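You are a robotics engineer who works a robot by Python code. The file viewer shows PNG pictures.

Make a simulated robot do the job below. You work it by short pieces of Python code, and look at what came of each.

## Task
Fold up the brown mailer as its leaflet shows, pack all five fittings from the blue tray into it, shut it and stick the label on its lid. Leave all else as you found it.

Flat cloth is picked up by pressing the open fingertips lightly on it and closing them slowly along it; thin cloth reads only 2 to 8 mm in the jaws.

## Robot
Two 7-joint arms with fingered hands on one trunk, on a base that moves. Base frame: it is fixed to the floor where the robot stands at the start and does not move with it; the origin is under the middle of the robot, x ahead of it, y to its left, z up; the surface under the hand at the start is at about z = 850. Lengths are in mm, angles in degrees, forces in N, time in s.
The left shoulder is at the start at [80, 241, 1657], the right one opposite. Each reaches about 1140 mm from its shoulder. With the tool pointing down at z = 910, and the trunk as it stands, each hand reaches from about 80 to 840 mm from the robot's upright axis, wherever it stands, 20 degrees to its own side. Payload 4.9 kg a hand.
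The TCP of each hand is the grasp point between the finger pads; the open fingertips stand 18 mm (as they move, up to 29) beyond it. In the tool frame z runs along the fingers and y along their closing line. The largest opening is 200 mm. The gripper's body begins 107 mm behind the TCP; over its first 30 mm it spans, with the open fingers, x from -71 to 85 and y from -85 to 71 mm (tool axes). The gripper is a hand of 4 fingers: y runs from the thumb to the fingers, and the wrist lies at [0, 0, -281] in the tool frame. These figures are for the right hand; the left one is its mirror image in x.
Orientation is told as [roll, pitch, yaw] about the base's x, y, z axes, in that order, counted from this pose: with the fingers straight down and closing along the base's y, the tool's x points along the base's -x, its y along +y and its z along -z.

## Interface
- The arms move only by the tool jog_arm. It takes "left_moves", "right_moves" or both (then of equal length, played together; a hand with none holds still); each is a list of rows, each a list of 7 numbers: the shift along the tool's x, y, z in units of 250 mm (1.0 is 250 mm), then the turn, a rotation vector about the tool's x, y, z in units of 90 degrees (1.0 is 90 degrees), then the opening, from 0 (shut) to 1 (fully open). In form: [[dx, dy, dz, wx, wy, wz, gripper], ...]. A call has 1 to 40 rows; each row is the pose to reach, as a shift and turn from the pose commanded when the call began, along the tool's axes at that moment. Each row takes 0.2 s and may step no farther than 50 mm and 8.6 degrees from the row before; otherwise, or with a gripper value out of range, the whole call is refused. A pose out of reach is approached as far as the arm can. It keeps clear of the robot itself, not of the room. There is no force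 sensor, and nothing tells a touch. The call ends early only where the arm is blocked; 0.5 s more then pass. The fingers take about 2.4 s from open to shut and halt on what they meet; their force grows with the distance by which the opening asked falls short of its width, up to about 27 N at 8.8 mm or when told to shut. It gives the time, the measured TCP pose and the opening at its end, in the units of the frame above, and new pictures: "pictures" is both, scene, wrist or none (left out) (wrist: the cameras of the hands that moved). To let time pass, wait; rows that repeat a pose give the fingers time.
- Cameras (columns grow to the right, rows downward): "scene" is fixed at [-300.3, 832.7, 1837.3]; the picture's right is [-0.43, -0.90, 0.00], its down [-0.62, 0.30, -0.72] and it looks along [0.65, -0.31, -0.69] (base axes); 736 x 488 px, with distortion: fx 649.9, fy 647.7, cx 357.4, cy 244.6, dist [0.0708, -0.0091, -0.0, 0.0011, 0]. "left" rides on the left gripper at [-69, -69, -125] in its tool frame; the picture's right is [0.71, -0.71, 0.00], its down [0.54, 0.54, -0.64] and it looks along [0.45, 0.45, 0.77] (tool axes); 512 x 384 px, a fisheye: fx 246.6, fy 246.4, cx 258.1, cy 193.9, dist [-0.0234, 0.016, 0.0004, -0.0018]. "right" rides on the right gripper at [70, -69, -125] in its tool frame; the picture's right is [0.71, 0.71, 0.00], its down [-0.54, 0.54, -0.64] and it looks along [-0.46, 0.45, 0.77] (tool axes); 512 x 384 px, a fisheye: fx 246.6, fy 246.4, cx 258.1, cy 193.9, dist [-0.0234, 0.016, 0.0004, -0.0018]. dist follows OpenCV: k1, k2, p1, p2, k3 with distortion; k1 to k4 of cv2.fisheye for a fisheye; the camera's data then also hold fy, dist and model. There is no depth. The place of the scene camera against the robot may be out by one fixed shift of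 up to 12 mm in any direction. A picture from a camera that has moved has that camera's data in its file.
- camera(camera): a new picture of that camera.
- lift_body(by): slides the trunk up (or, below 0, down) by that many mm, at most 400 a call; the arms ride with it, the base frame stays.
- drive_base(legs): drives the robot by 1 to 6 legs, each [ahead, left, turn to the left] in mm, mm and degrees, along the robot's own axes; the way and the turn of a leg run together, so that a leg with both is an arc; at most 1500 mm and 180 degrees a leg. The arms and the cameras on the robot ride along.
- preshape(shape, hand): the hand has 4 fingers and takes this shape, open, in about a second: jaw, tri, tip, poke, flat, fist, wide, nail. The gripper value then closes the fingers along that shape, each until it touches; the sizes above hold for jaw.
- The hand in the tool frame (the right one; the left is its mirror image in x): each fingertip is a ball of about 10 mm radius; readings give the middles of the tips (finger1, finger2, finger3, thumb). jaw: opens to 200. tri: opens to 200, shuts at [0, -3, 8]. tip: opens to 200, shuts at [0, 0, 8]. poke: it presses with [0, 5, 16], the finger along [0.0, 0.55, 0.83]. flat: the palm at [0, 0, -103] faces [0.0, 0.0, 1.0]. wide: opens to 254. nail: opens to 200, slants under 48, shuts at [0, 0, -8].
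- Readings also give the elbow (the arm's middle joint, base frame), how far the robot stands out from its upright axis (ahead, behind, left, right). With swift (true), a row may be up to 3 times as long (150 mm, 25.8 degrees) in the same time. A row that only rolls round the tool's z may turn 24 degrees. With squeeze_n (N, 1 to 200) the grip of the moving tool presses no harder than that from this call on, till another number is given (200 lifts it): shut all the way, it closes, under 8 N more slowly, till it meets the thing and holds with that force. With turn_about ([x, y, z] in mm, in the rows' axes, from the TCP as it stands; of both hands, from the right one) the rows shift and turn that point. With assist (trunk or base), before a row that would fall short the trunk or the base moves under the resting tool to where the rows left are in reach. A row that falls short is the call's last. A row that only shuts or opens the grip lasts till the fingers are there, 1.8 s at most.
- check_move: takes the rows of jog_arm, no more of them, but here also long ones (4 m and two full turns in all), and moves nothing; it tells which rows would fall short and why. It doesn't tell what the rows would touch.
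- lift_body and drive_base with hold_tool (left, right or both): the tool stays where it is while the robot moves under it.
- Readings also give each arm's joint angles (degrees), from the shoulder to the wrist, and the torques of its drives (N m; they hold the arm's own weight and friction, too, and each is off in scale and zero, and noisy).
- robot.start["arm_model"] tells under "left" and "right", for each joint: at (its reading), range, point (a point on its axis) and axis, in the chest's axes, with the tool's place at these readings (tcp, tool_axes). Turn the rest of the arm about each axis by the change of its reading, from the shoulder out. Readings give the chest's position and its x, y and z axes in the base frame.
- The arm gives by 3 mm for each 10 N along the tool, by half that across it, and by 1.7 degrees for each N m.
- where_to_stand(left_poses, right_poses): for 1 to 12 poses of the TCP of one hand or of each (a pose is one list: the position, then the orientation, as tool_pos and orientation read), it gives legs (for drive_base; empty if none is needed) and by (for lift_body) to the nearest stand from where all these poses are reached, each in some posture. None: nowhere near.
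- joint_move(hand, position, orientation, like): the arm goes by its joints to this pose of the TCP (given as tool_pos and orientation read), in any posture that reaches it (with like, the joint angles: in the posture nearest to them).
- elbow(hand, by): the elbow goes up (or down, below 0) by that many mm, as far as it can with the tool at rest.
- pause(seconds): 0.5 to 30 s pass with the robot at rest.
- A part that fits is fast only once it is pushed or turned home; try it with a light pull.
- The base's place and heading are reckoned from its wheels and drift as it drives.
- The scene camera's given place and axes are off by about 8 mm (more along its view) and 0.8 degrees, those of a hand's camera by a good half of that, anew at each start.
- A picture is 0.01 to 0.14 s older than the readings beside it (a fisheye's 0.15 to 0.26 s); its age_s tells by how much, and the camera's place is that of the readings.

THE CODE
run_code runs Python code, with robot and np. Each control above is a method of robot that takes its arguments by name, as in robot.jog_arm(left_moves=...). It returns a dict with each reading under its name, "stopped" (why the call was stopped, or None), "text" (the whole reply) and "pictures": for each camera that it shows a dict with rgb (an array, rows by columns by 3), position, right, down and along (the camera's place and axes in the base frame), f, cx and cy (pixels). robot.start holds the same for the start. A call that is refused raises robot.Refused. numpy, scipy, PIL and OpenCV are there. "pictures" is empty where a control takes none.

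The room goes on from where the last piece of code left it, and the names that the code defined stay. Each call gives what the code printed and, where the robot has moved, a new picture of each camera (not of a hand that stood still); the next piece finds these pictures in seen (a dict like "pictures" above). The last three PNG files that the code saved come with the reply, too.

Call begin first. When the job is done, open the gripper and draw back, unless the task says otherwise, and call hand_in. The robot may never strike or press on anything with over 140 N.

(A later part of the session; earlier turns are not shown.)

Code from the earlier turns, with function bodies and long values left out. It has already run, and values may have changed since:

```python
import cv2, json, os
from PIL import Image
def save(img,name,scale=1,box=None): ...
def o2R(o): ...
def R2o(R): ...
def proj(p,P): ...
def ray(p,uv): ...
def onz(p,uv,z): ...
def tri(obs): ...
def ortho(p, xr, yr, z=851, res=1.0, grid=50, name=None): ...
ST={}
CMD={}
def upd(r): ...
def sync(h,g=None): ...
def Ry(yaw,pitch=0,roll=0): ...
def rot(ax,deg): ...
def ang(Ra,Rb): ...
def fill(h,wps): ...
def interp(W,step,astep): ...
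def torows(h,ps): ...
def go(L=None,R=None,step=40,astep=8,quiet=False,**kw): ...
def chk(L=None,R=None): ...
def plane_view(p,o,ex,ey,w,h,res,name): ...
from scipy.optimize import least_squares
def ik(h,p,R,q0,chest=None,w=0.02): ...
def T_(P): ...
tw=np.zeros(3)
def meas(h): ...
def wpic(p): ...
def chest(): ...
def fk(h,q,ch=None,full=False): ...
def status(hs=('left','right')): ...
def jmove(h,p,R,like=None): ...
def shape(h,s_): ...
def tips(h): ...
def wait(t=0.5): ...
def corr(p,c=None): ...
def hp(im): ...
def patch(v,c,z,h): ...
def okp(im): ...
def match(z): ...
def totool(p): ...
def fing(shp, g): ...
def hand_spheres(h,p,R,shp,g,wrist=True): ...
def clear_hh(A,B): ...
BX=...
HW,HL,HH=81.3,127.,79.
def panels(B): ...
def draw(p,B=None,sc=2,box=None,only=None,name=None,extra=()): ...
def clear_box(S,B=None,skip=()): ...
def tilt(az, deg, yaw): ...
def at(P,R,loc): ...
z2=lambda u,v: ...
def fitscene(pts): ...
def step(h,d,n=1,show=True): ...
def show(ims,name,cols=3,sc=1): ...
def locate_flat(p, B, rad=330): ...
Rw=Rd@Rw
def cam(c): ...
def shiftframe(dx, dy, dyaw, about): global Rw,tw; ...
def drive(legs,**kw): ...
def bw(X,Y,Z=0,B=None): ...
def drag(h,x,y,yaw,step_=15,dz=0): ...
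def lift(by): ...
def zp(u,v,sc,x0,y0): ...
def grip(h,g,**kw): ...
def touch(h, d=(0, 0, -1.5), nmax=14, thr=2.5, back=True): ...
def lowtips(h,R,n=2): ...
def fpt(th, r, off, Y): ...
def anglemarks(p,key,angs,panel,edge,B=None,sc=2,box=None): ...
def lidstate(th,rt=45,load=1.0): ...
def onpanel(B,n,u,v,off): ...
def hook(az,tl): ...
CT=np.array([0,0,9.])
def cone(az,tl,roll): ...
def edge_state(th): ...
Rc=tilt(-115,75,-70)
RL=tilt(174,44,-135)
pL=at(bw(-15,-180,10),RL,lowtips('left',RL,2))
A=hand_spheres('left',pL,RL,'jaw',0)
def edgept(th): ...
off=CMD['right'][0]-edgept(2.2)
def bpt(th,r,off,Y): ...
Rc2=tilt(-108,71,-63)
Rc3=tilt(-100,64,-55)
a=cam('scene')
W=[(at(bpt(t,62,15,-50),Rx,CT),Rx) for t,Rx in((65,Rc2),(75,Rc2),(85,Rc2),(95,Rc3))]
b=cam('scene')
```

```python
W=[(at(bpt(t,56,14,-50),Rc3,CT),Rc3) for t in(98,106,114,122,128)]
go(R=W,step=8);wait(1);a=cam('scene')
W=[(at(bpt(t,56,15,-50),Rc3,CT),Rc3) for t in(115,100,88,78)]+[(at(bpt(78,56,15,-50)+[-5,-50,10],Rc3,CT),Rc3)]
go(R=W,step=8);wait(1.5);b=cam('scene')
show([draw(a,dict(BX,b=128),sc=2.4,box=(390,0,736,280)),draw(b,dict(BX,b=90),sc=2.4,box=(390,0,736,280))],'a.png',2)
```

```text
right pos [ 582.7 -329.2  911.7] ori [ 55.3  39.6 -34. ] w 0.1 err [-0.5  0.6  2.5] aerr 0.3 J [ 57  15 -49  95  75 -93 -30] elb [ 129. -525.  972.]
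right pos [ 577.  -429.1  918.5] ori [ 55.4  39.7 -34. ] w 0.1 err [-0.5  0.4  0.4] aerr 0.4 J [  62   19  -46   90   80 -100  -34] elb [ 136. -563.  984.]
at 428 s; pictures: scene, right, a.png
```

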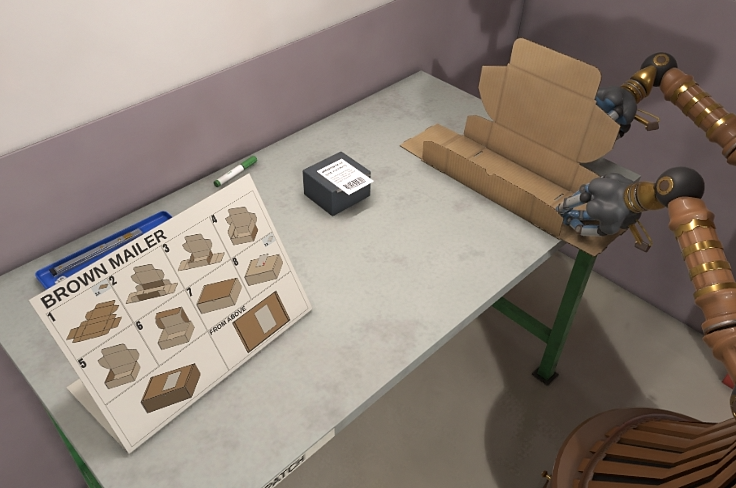

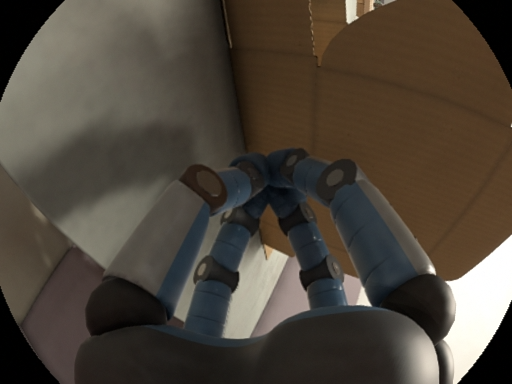

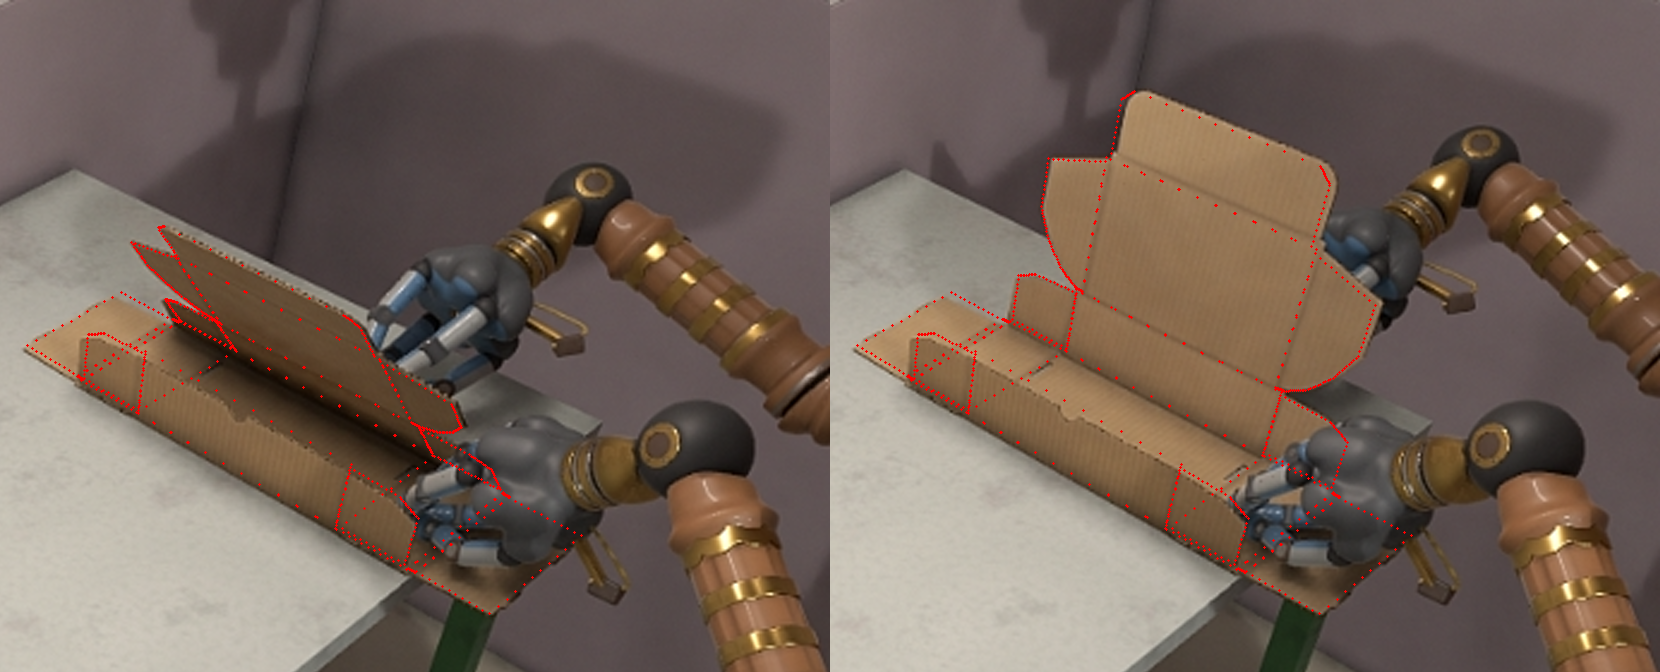

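```python
BX['b']=87
go(R=[([540,-520,960],tilt(-110,50,-55)),([470,-560,1000],tilt(-130,25,-45))],L=[(CMD['left'][0]+[-15,0,40],),([420,-200,1000],tilt(174,30,-135))])
lift(150)
def arm_spheres(h):
    p,R=meas(h);S=hand_spheres(h,p,R,ST[h+'_shape'] if ST[h+'_shape'] in('jaw','tip','nail','poke','tri') else 'jaw',ST[h+'_gripper_width']/200)
    w=p-281*R[:,2];e=Rw@np.array(ST[h+'_elbow'])+tw;sh=fk(h,ST[h+'_joint angles'],full=True)[2][1]
    A=np.vstack([np.c_[np.linspace(w,e,12),np.full(12,62)],np.c_[np.linspace(e,sh,10),np.full(10,75)]])
    return np.vstack([S,A])
_cam=cam
def cam(c):
    p=_cam(c);S=np.vstack([arm_spheres('left'),arm_spheres('right')])
    p['occ']=S[np.linalg.norm(S[:,:3]-p['position'],axis=1)>S[:,3]+14];return p
SLOT=[[(sx*27,sy*122.3),(sx*60,sy*122.3)] for sx in(1,-1) for sy in(1,-1)]
def samples(B,names=None):
    P=panels(B);out=[];idx=[]
    for k,(n,(poly,F_)) in enumerate(P.items()):
        for i in range(len(poly)):
            a,b=poly[i],poly[(i+1)%len(poly)];m=max(1,int(round(np.linalg.norm(b-a)/9)));t=((np.arange(m)+.5)/m)[:,None]
            out.append(np.c_[a+(b-a)*t,np.tile((b-a)/np.linalg.norm(b-a),(m,1))]);idx+=[k]*m
    return np.vstack(out),np.array(idx),P
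def visible(p,X,P):
    c=p['position'];d=X-c;L_=np.linalg.norm(d,axis=1);u=d/L_[:,None];vis=np.ones(len(X),bool)
    for n,(poly,(R,t)) in P.items():
        den=u@R[:,2];s_=((t-c)@R[:,2])/np.where(np.abs(den)<1e-6,1e-6,den);hit=(s_>0)&(s_<L_-7)
        q=((c+u*s_[:,None])-t)@R;pl=((poly-t)@R)[:,:2].astype(np.float32)
        for i in np.where(hit&vis)[0]:
            if cv2.pointPolygonTest(pl,(float(q[i,0]),float(q[i,1])),True)>-1.5: vis[i]=False
    S=p['occ'];v=S[:,:3]-c;s_=u@v.T;d2=(v**2).sum(1)[None]-s_**2
    vis&=~((d2<(S[:,3][None]+5)**2)&(s_>0)&(s_<L_[:,None])).any(1)
    uv=proj(p,X);H,W=p['rgb'].shape[:2]
    vis&=(uv[:,0]>6)&(uv[:,0]<W-7)&(uv[:,1]>6)&(uv[:,1]<H-7)
    if p['name']!='scene': vis&=(np.hypot(uv[:,0]-258,uv[:,1]-194)<255)&(uv[:,1]<305)
    return vis
def track(pics,keys=('x','y','yaw'),B=None,rads=(8,5,3,2),skip=('pl','pr'),verbose=True):
    from scipy.ndimage import map_coordinates
    B=BX if B is None else B;keys=list(keys);G=[]
    for p in pics:
        g=cv2.GaussianBlur(np.log(p['rgb'].astype(np.float32)+15),(0,0),0.8);g=np.dstack([g.mean(2),2.5*(g[...,0]-g[...,2])]);G.append(g)
    x00=np.array([B[k] for k in keys],float)
    for rad in rads:
        X,idx,P=samples(B);nm=np.array(list(P))[idx];obs=[]
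        for p,g in zip(pics,G):
            ii=np.where(visible(p,X[:,:3],P)&~np.isin(nm,skip))[0];uv=proj(p,X[ii,:3]);tt=proj(p,X[ii,:3]+X[ii,3:])-uv
            ok=np.linalg.norm(tt,axis=1)>0.15;ii,uv,tt=ii[ok],uv[ok],tt[ok];tt/=np.linalg.norm(tt,axis=1)[:,None];nn=np.c_[-tt[:,1],tt[:,0]]
            ss=np.arange(-rad-.5,rad+.51,0.5);pp=uv[:,None]+nn[:,None]*ss[None,:,None]
            pr=np.stack([sum(map_coordinates(g[...,c],[(pp+tt[:,None]*k)[...,1],(pp+tt[:,None]*k)[...,0]],order=1) for k in(-1.5,0,1.5))/3 for c in(0,1)],-1)
            gr=np.linalg.norm(pr[:,2:]-pr[:,:-2],axis=2);sc_=np.minimum(gr,0.12)*np.exp(-0.5*(ss[1:-1]/rad)**2)+0.3*gr;j=sc_.argmax(1);st=gr[np.arange(len(j)),j];ok=st>0.025
            obs.append((p,ii[ok],(uv+nn*ss[1:-1][j][:,None])[ok],nn[ok],np.minimum(st[ok]/0.08,1)))
        def f(x):
            Xn=samples(dict(B,**dict(zip(keys,x))))[0]
            return np.r_[np.concatenate([((proj(p,Xn[ii,:3])-uv)*nn).sum(1)*w for p,ii,uv,nn,w in obs]),(x-x00)*0.03]
        so=least_squares(f,[B[k] for k in keys],loss='cauchy',f_scale=1.0,diff_step=None,max_nfev=12)
        B.update({k:float(v) for k,v in zip(keys,so.x)})
    if verbose: print({k:round(B[k],1) for k in keys},'n',len(so.fun),'med',np.median(np.abs(so.fun)).round(2))
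def drawv(p,B=None,sc=2,box=None,name=None):
    X,idx,P=samples(BX if B is None else B);v=visible(p,X[:,:3],P)
    im=cv2.resize(p['rgb'],None,fx=sc,fy=sc,interpolation=cv2.INTER_CUBIC)
    for u in (proj(p,X[v,:3])+.5)*sc-.5: cv2.circle(im,(int(round(u[0])),int(round(u[1]))),1,(255,0,0),-1)
    if box: im=im[int(box[1]*sc):int(box[3]*sc),int(box[0]*sc):int(box[2]*sc)]
    if name: Image.fromarray(im).save(name)
    return im
HH=77.5;BX['z']=851.5
grip('left',0.8)
go(L=[([560,-130,1030],Ry(-190))]);wait()
pl_,sc=cam('left'),cam('scene')
track([pl_,sc],['x','y','yaw','f','b','lid','t'])
drawv(pl_,name='a.png');drawv(sc,sc=3,box=(390,0,736,280),name='b.png');
```

```text
left pos [ 418.4 -202.2 1002.4] ori [  24.9   18.6 -131.2] w 0.0 err [-1.6 -2.2  2.4] aerr 0.8 J [   6    2  -52  140  -19 -115  -12] elb [ 72.  28. 951.]
right pos [ 469.  -560.9 1002.3] ori [ 24.8   2.4 -44.6] w 0.1 err [-1.  -0.9  2.3] aerr 0.3 J [  89   25  -67  128   54 -116  -33] elb [  70. -627.  998.]
left width 158.3
left pos [ 558.1 -129.8 1028.5] ori [ 1.000e-01 -5.000e-01  1.699e+02] w 158.3 err [-1.9  0.2 -1.5] aerr 0.5 J [ -64   30   60  102  -28 -116 -105] elb [ 167. -144. 1169.]
{'x': 634.3, 'y': -259.7, 'yaw': -89.8, 'f': 89.1, 'b': 83.6, 'lid': 3.6, 't': 0.0} n 903 med 0.48
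at 439 s; pictures: scene, right, left, a.png, b.png
```

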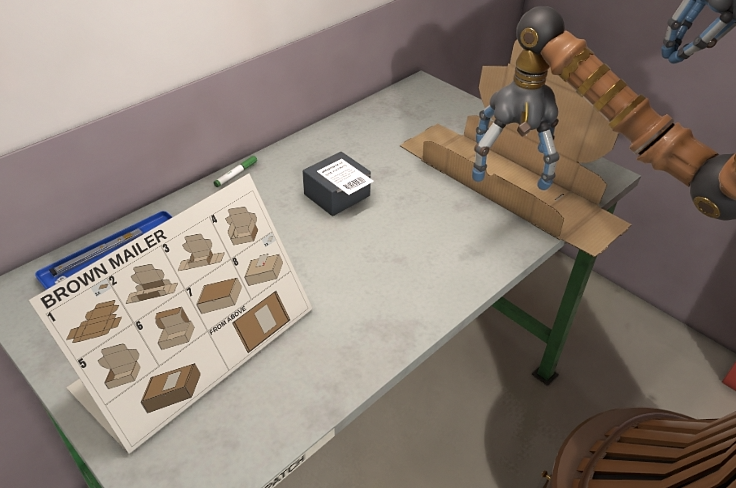

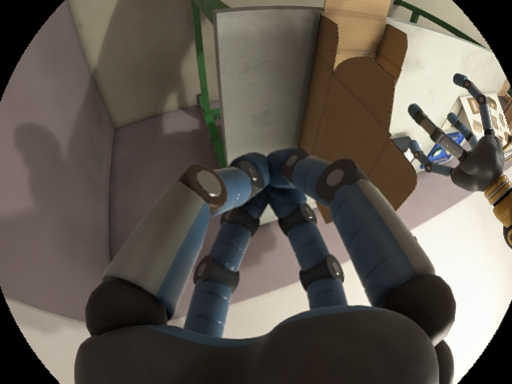

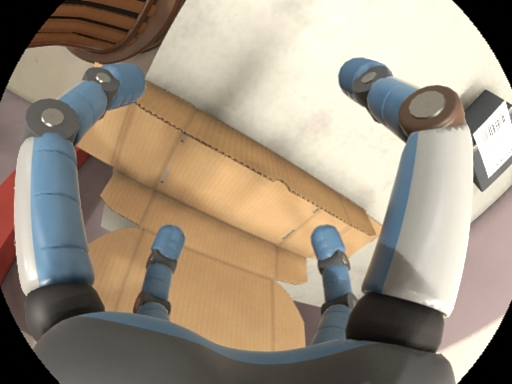

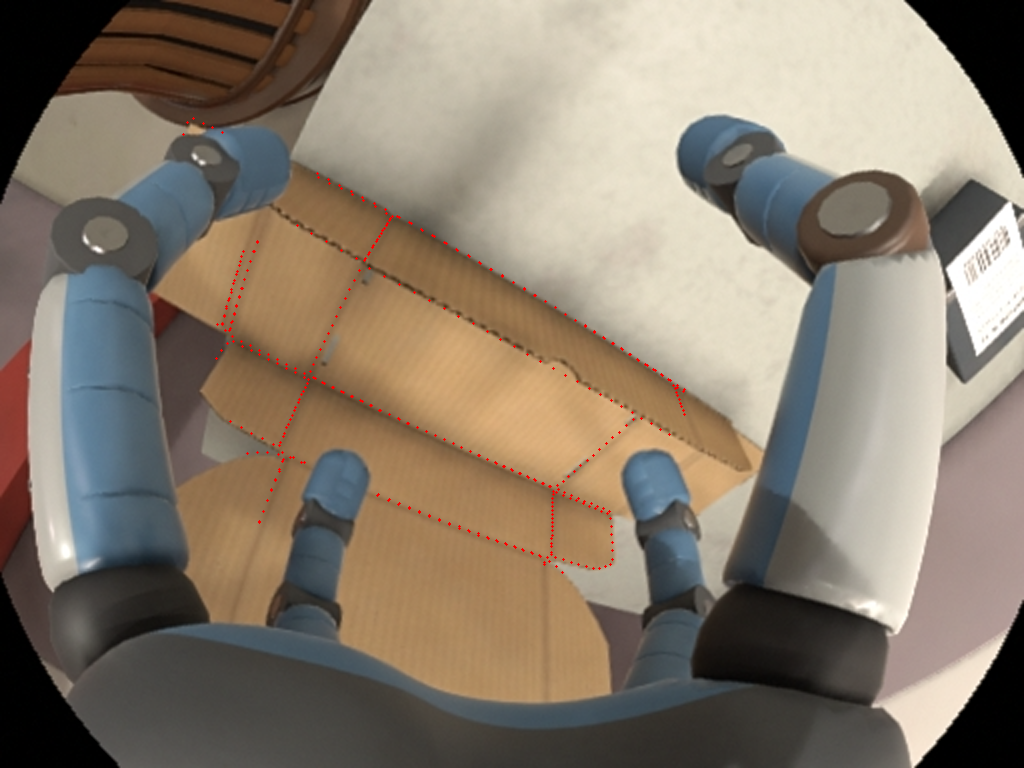

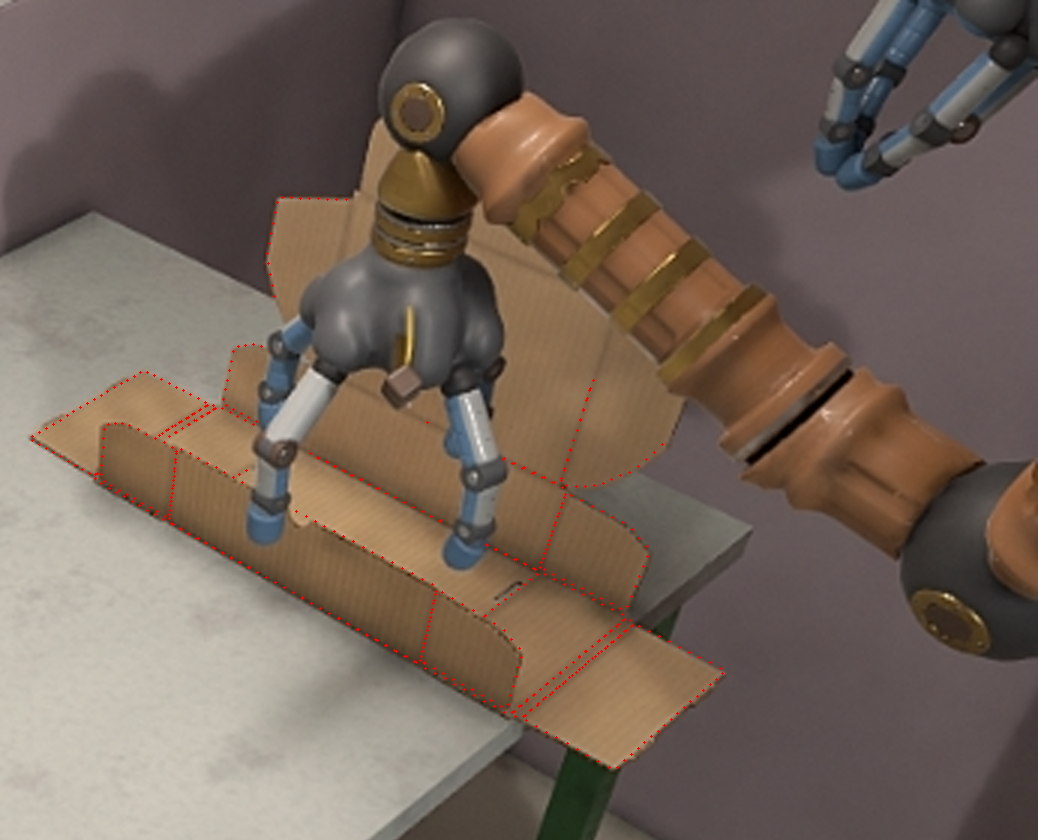

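```python
def natural(h,p,R,out=0):
    sg=1 if h=='left' else -1;best=None
    sh=chest()[0]+chest()[1]@np.array([73,241*sg,0]);w=np.array(p)-281*R[:,2];d=chest()[1].T@(w-sh);az=np.degrees(np.arctan2(d[1],d[0]))*sg
    for j7 in(-100,0,100):
      for j5 in (0,):
        q,e=ik(h,np.array(p,float),R,[az+15+out,20,-20-out,90,j5,-80,j7],w=0.3)
        q,e=ik(h,np.array(p,float),R,q)
        c=e*100+abs(q[2]+20+out)+0.3*abs(q[4])+0.1*abs(q[6])
        if best is None or c<best[0]: best=(c,q,e)
    return best[1],best[2]
def jnat(h,p,R,out=0):
    q,e=natural(h,p,R,out);print('like',q,e);jmove(h,p,R,q)
grip('left',0.0)
RL=tilt(174,44,-135);pL=at(bw(-15,-180,11),RL,lowtips('left',RL,2))
jnat('left',[450,-150,1000],tilt(174,30,-135))
go(L=[(pL+[0,0,60],RL),(pL+[0,0,6],RL)]);touch('left');step('left',[0,0,-3],2,False)
go(R=[([560,-520,980],Rc3),(at(bpt(78,56,15,-50)+[-5,-40,10],Rc3,CT),Rc3)]+[(at(bpt(t,54,13,-50),Rc3,CT),Rc3) for t in(80,90,100,110,120,128,133)],step=14);wait(1);a=cam('scene')
go(R=[(at(bpt(t,56,15,-50),Rc3,CT),Rc3) for t in(120,105,92,80)]+[(at(bpt(78,56,15,-50)+[-5,-50,10],Rc3,CT),Rc3)],step=8);wait(1.5);b=cam('scene')
B2=dict(BX,b=130);track([a],['b','lid'],B2);BX['b']=88;track([b],['x','y','yaw','b','lid'])
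show([drawv(a,B2,sc=2.4,box=(390,0,736,280)),drawv(b,sc=2.4,box=(390,0,736,280))],'a.png',2)
```

```text
left width 0.1
like [ -6.1 -12.6 -23.6 127.4 -15.7 -87.4 -20.2] 0.0
left pos [ 451.3 -149.8 1000.3] ori [  24.    18.4 -131. ] w 0.1 err [1.3 0.2 0.3] aerr 0.2 J [ -9 -12 -22 128 -16 -88 -19] elb [ -35.   50. 1105.]
left pos [ 453.4 -242.4  879.4] ori [  36.7   26.1 -126.3] w 0.1 err [ 0.2  0.7 -1.3] aerr 0.2 J [-11 -15 -30 105 -35 -57   3] elb [ -54.   53. 1102.]
left touch after 7 err [-0.2  0.5  3.4] tipz [863.1 871.2 872.2 863.8]
right pos [ 585.  -323.2  909.1] ori [ 55.3  39.1 -33.8] w 0.1 err [ 1.9 -1.4  5.3] aerr 0.4 J [ 61  18 -63  73  81 -79 -49] elb [ 137. -546. 1129.]
right pos [ 578.8 -424.4  919.9] ori [ 55.4  39.2 -33.6] w 0.1 err [0.4 1.  2.8] aerr 0.3 J [ 66  24 -62  69  85 -86 -53] elb [ 141. -589. 1145.]
{'b': 115.0, 'lid': 27.1} n 670 med 0.5
{'x': 633.3, 'y': -256.3, 'yaw': -89.3, 'b': 97.7, 'lid': 1.6} n 687 med 0.38
at 469 s; pictures: scene, right, left, a.png
```

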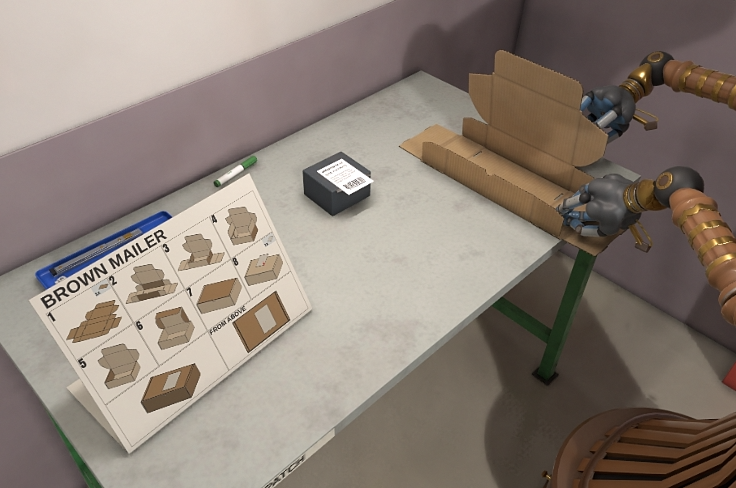

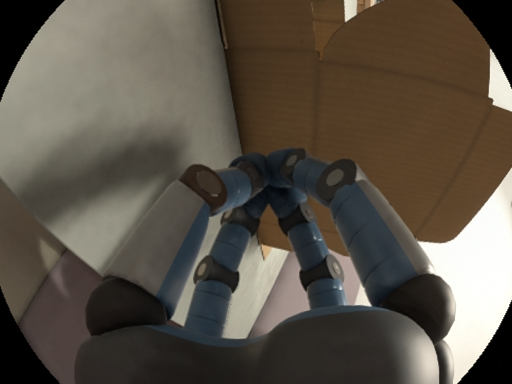

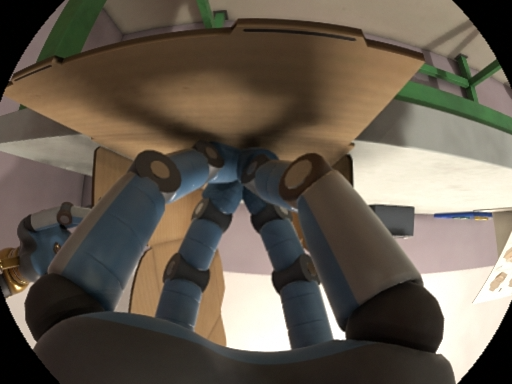

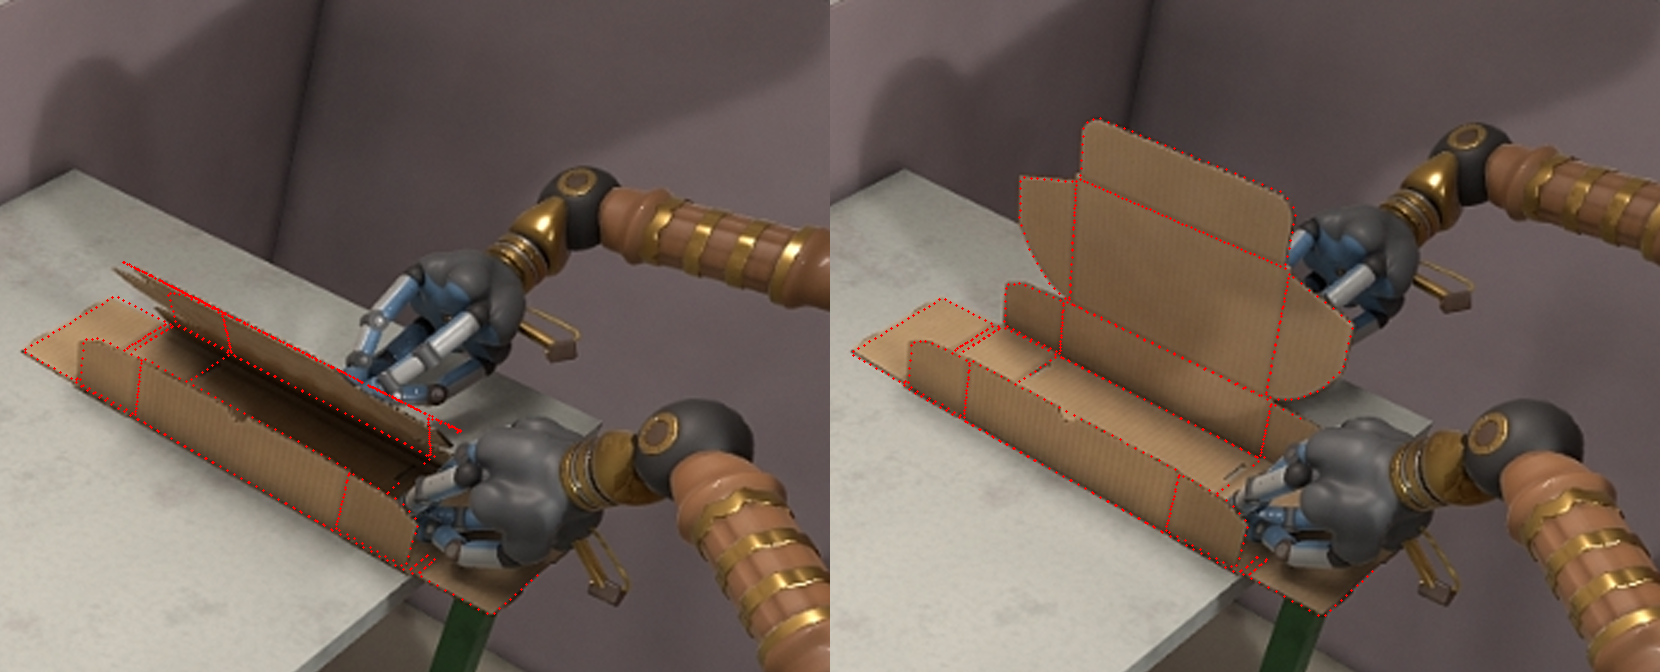

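```python
def cwrap(h,wps,**kw): return go(**{h[0].upper():wps},**kw)
def hold(h,X,Y,az,tl,yaw,press=6,up=70,n=2):
    R=tilt(az,tl,yaw);p=at(bw(X,Y,12),R,lowtips(h,R,n))
    cwrap(h,[(p+[0,0,up],R),(p+[0,0,6],R)],quiet=True);touch(h);step(h,[0,0,-press/2],2,False);status([h]);return p,R
go(L=[(CMD['left'][0]+[-10,0,40],),([440,-190,1010],tilt(150,30,-135)),([560,-60,1020],tilt(100,40,-215))])
go(R=[([540,-500,960],Rc3),([400,-480,1000],tilt(-150,40,-45)),([390,-280,1000],tilt(186,40,-45))])
hold('right',-15,-180,186,44,-45)
RI=tilt(100,45,-215)
for th in (98,75,55):
    B=dict(BX,b=th);S=hand_spheres('left',at(bpt(th,58,-14,-30),RI,CT),RI,'jaw',0);print(th,clear_box(S,B),clear_hh(S,arm_spheres('right')))
chk(L=[(at(bpt(55,58,-14,-30),RI,CT),RI)])
```

```text
left pos [ 559.9  -61.1 1019.7] ori [ 30.9  27.  152.7] w 0.1 err [-0.1 -1.1 -0.3] aerr 0.2 J [   5    8    2  105   42 -106 -118] elb [ 135.   67. 1111.]
right pos [ 390.7 -281.1 1002.1] ori [ 33.2 -24.  -52.6] w 0.1 err [ 0.7 -1.1  2.1] aerr 0.4 J [  4 -34 -22 137 -17 -64 -32] elb [-191. -397. 1154.]
right touch after 9 err [ 0.7 -1.1  8.1] tipz [864.1 872.5 873.3 865. ]
right pos [ 451.7 -247.3  871.2] ori [ 37.8 -26.5 -54.3] w 0.1 err [ 0.6 -1.9 11.9] aerr 1.0 J [  4 -26 -23 112 -22 -44 -22] elb [-136. -398. 1129.]
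98 {'b': -2.7, 'lid': -2.6, 'f': 7.3} 78.30240358750123
75 {'f': -9.8, 'b': 0.3, 'lid': 4.4} 79.87364478022582
55 {'f': -4.5, 'b': 2.9, 'lid': 8.1} 81.24234492798486
every row is in reach
left fingertips at the last pose, as now bent (base frame): [[676.0, -157.0, 903.0], [681.0, -165.0, 911.0], [694.0, -161.0, 912.0], [688.0, -152.0, 904.0]]
at 486 s; pictures: scene, right, left
```

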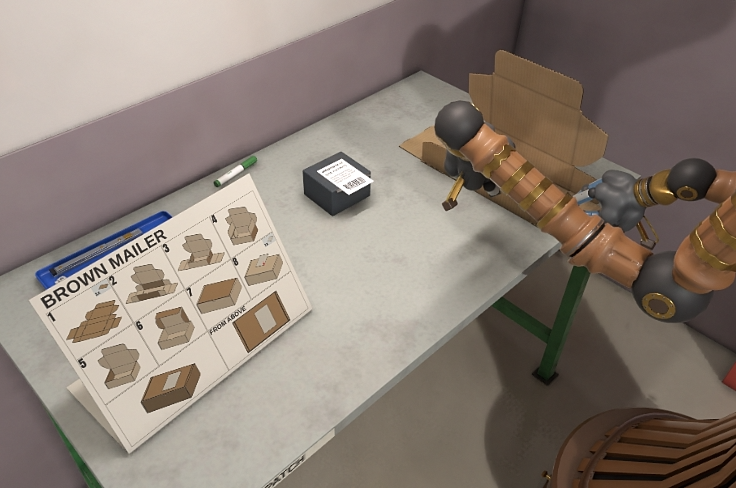

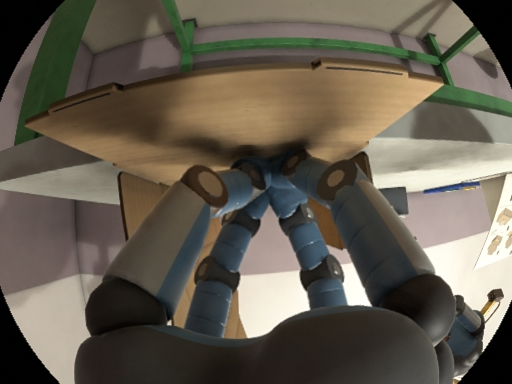

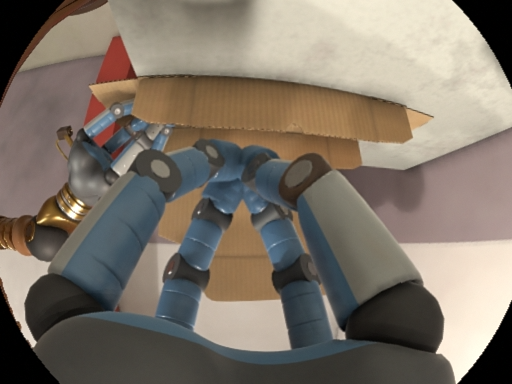

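```python
RI=tilt(98,48,-127)
for th in (98,75,55):
    B=dict(BX,b=th);S=hand_spheres('left',at(bpt(th,56,-14,-10),RI,CT),RI,'jaw',0);print(th,clear_box(S,B),clear_hh(S,arm_spheres('right')))
pre=at(bpt(98,56,-35,-10),RI,CT)
go(L=[([590,-100,1020],tilt(100,40,-170)),([610,-180,1010],RI),(pre+[0,30,50],RI),(pre,RI)])
def unbend(to):
    go(L=[(at(bpt(t,56,-14,-10),RI,CT),RI) for t in np.linspace(98,to,6)],step=8,quiet=True);wait(1);a=cam('scene')
    go(L=[(at(bpt(t,56,-14,-10),RI,CT),RI) for t in np.linspace(to,98,6)]+[(pre,RI)],step=8,quiet=True);wait(1.5);b=cam('scene')
    B2=dict(BX,b=to,lid=0);track([a],['x','y','yaw','b','lid'],B2);track([b,cam('left')],['x','y','yaw','b','lid'])
    show([drawv(a,B2,sc=2.4,box=(390,0,736,280)),drawv(b,sc=2.4,box=(390,0,736,280))],'a.png',2)
unbend(65)
```

```text
98 {'b': -1.8, 'lid': -0.1, 'f': 7.9} 60.935830056681866
75 {'b': 0.8, 'lid': 6.3, 'f': 21.5} 67.22608296722609
55 {'b': 3.4, 'lid': 10.0} 65.27609086718583
left pos [ 623.8 -287.1  907.6] ori [  38.   -32.  -138.2] w 0.1 err [ 1.   1.5 -0.5] aerr 0.3 J [-15  17   2  74  46 -75 -30] elb [ 194.   14. 1131.]
{'x': 634.3, 'y': -255.9, 'yaw': -89.4, 'b': 68.5, 'lid': 0.4} n 467 med 0.32
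{'x': 636.6, 'y': -259.0, 'yaw': -88.7, 'b': 119.9, 'lid': -21.0} n 354 med 0.52
at 497 s; pictures: scene, left, a.png
```

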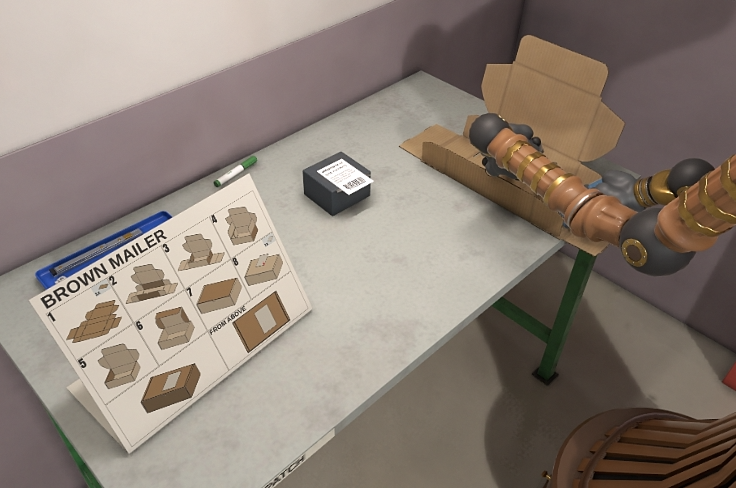

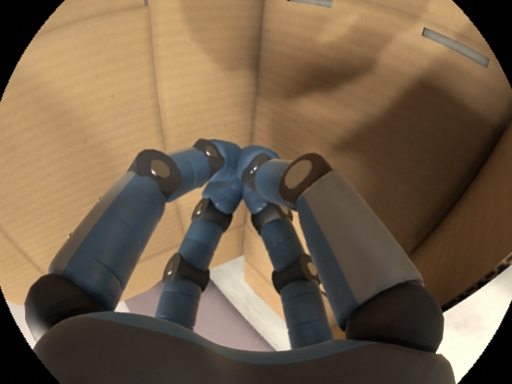

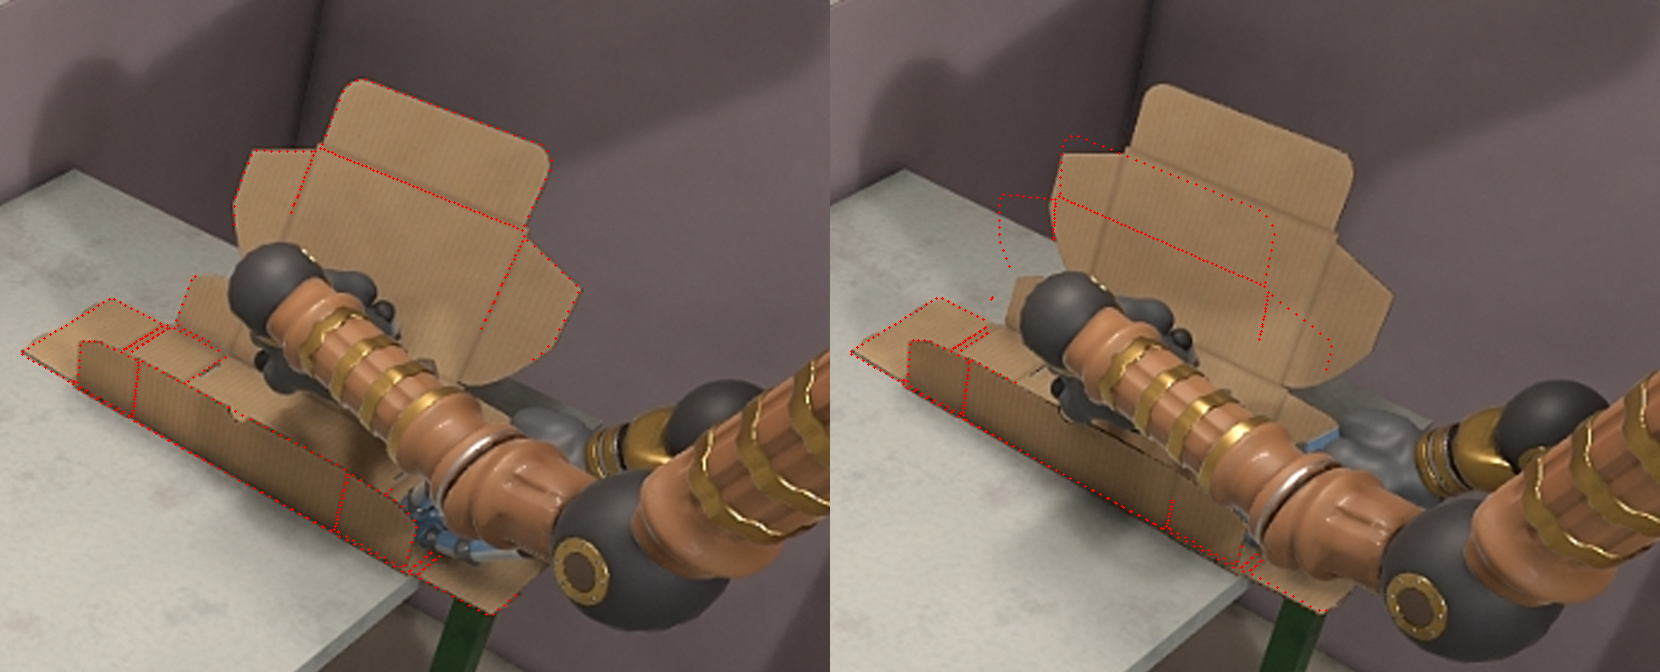

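```python
BX.update(x=634.3,y=-255.9,yaw=-89.4,b=73,lid=0);track([cam('scene')],['b','lid'])
go(L=[(pre+[0,30,60],RI),([590,-120,1020],tilt(110,35,-135))],quiet=True)
go(R=[(CMD['right'][0]+[-10,0,40],),([390,-280,1000],tilt(186,40,-45)),([400,-480,1000],tilt(-150,40,-45)),([550,-530,980],Rc3)])
go(L=[([450,-190,1000],tilt(174,35,-135))],quiet=True)
hold('left',-15,-180,174,44,-135)
preb=at(bpt(70,56,15,-50)+[-5,-30,10],Rc3,CT)
def fwd(to,frm=70):
    go(R=[(preb,Rc3)]+[(at(bpt(t,55,13,-50),Rc3,CT),Rc3) for t in np.linspace(frm,to,7)],step=10,quiet=True);wait(1);a=cam('scene')
    go(R=[(at(bpt(t,55,14,-50),Rc3,CT),Rc3) for t in np.linspace(to,70,7)]+[(preb,Rc3)],step=8,quiet=True);wait(1.5);b=cam('scene')
    B2=dict(BX,b=to,lid=0);track([a],['x','y','yaw','b'],B2);fitb(b)
    show([drawv(a,B2,sc=2.4,box=(390,0,736,280)),drawv(b,sc=2.4,box=(390,0,736,280))],'a.png',2)
def score(p,B,names):
    from scipy.ndimage import map_coordinates
    X,idx,P=samples(B);v=visible(p,X[:,:3],P)&np.isin(np.array(list(P))[idx],names)
    if v.sum()<5: return 0
    if 'G' not in p:
        g=cv2.GaussianBlur(np.log(p['rgb'].astype(np.float32)+15),(0,0),1.0);p['G']=np.dstack([g.mean(2),2.5*(g[...,0]-g[...,2])])
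    uv=proj(p,X[v,:3]);tt=proj(p,X[v,:3]+X[v,3:])-uv;tt/=np.linalg.norm(tt,axis=1)[:,None]+1e-9;nn=np.c_[-tt[:,1],tt[:,0]]
    f=lambda q:np.stack([map_coordinates(p['G'][...,c],[q[:,1],q[:,0]],order=1) for c in(0,1)],1)
    return np.minimum(np.linalg.norm(f(uv+1.2*nn)-f(uv-1.2*nn),axis=1),0.2).sum()/(v.sum()+10)
def scan(pics,key,vals,names,B=None):
    B=BX if B is None else B
    s_=[sum(score(p,dict(B,**{key:a}),names) for p in pics) for a in vals];B[key]=float(vals[int(np.argmax(s_))]);return B[key]
def fitb(p):
    BX['lid']=0;scan([p],'b',np.arange(55,110,1.5),['lid','t','dl','dr','ebl']);track([p],['x','y','yaw','b','lid'],rads=(3,2))
fwd(95)
```

```text
{'b': 78.9, 'lid': 0.6} n 391 med 0.24
right pos [ 549.2 -533.   982.1] ori [ 55.4  39.3 -33.5] w 0.1 err [-0.8 -3.   2.1] aerr 0.2 J [  34   18    4   74   61 -116  -56] elb [ 172. -526. 1137.]
left touch after 6 err [ 0.1 -0.3  4. ] tipz [863.9 872.7 872.8 865.1]
left pos [ 451.9 -240.3  873.6] ori [  37.3   26.  -126.1] w 0.1 err [-1.5 -0.4  9.4] aerr 0.4 J [-25 -13 -20 104 -35 -58   8] elb [ -37.   75. 1103.]
{'x': 632.3, 'y': -256.0, 'yaw': -89.4, 'b': 103.8} n 685 med 0.4
{'x': 633.0, 'y': -255.8, 'yaw': -89.4, 'b': 92.5, 'lid': 1.3} n 690 med 0.31
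at 523 s; pictures: scene, right, left, a.png
```

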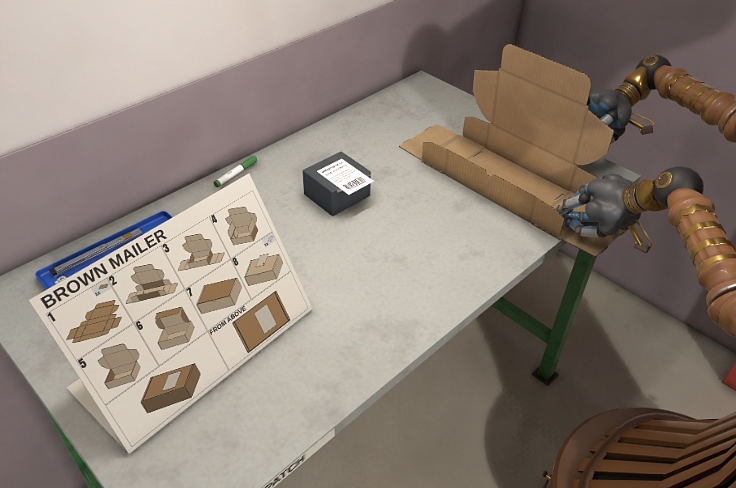

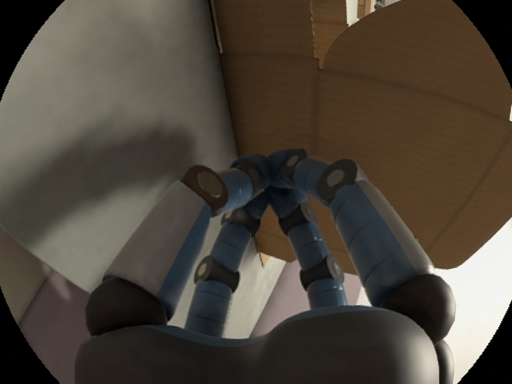

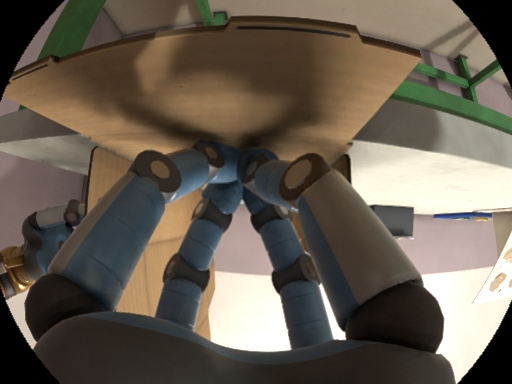

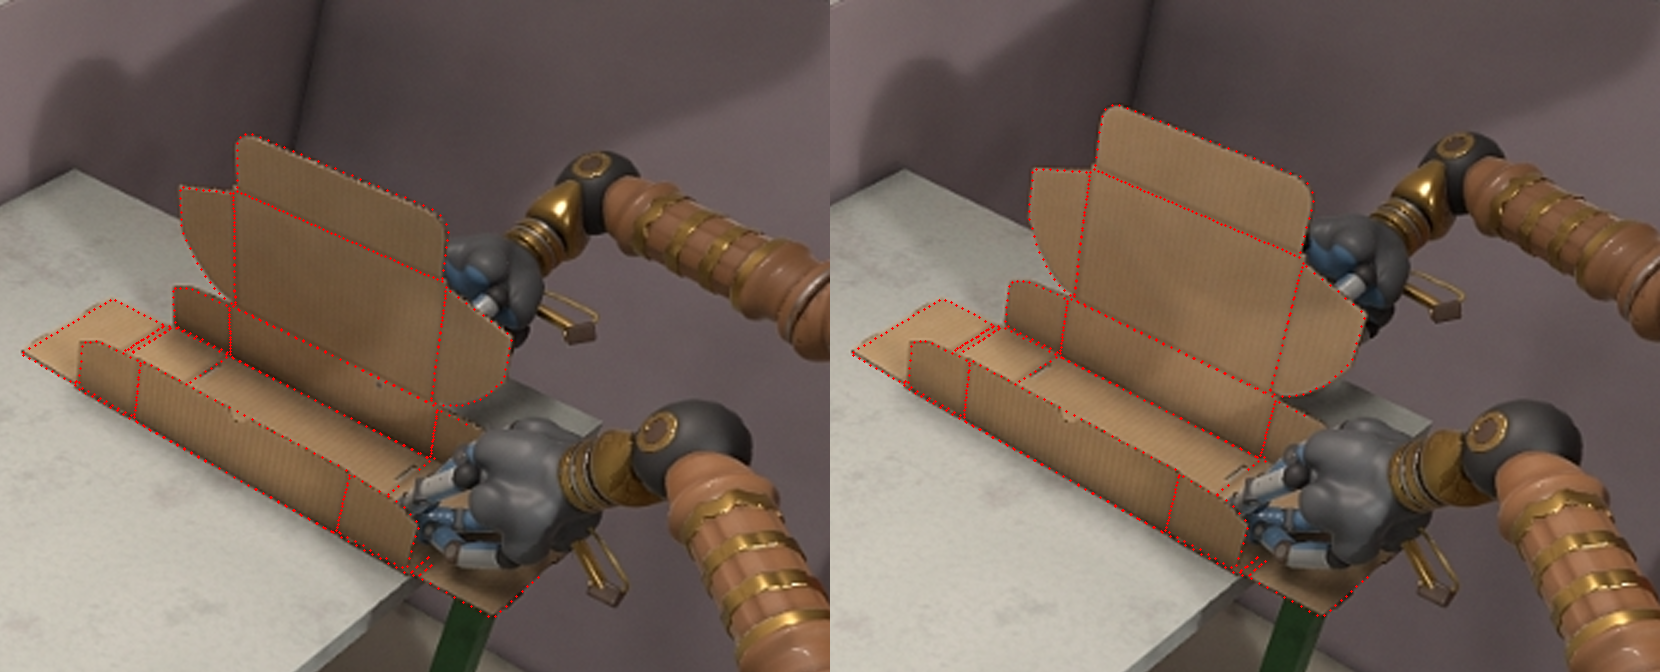

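```python
go(R=[([540,-520,960],tilt(-110,50,-55)),([450,-600,1020],tilt(-130,25,-45))],L=[(CMD['left'][0]+[-15,0,40],),([420,-200,1000],tilt(174,30,-135))],quiet=True)
def pinch_front(h,Y,yawoff,hh=52,sq=20):
    RP=Ry(yawoff+BX['yaw']);a=np.radians(BX['f']);pP=at(bw(-HW-hh*np.cos(a),Y,hh),RP,[0,0,8])
    cwrap(h,[(pP+[0,0,85],RP,0.3)],quiet=True);grip(h,0.3)
    cwrap(h,[(pP,RP)],step=25);grip(h,0.0,squeeze_n=sq)
def release(h,up=90):
    grip(h,0.3,squeeze_n=200);cwrap(h,[(CMD[h][0]+[0,0,up],)])
go(L=[([560,-130,1020],Ry(-135))],quiet=True)
pinch_front('left',45,-45)
drag('left',625,-245,-45);drag('left',580,-225,0)
release('left');grip('left',0.8)
go(L=[([470,-160,1020],Ry(-140))]);wait()
pl_,sc=cam('left'),cam('scene');track([pl_,sc],['x','y','yaw','f','b','lid'])
show([drawv(pl_,sc=1.7),cv2.resize(drawv(sc,sc=3,box=(350,20,700,283)),(870,653))],'a.png',2)
```

```text
left width 60.1
left pos [ 677.  -173.3  912.1] ori [-1.000e-01 -1.000e-01 -1.344e+02] w 60.0 err [ 0.  -0.1  0.6] aerr 0.1 J [-46  39  49  65 -28 -92 -42] elb [ 261. -138. 1216.]
left width 7.4
left pos [ 599.4 -155.   909.7] ori [  0.1   0.1 -90.3] w 7.4 err [ 0.7  0.2 -1.8] aerr 0.3 J [-61  32  63  82 -28 -97  -2] elb [ 182. -148. 1173.]
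left pos [ 498.4 -180.7  910.2] ori [  0.1  -0.2 -44.9] w 7.2 err [ 0.5 -0.7 -1.3] aerr 0.2 J [-87  30  84  97 -30 -99  44] elb [  79. -165. 1160.]
left width 59.0
left pos [ 496.  -180.3 1002.2] ori [  0.   -0.2 -44.9] w 59.2 err [-1.9 -0.3  0.7] aerr 0.2 J [ -85   34   79  106  -35 -109   39] elb [  92. -191. 1181.]
left width 156.6
left pos [ 470.1 -159.6 1020.1] ori [   0.3    0.  -140.5] w 156.7 err [0.1 0.4 0.1] aerr 0.6 J [ -90   47   94  113  -48 -102  -70] elb [  71. -268. 1241.]
{'x': 577.4, 'y': -228.2, 'yaw': -3.4, 'f': 89.5, 'b': 84.0, 'lid': 7.8} n 982 med 0.5
at 550 s; pictures: scene, right, left, a.png
```

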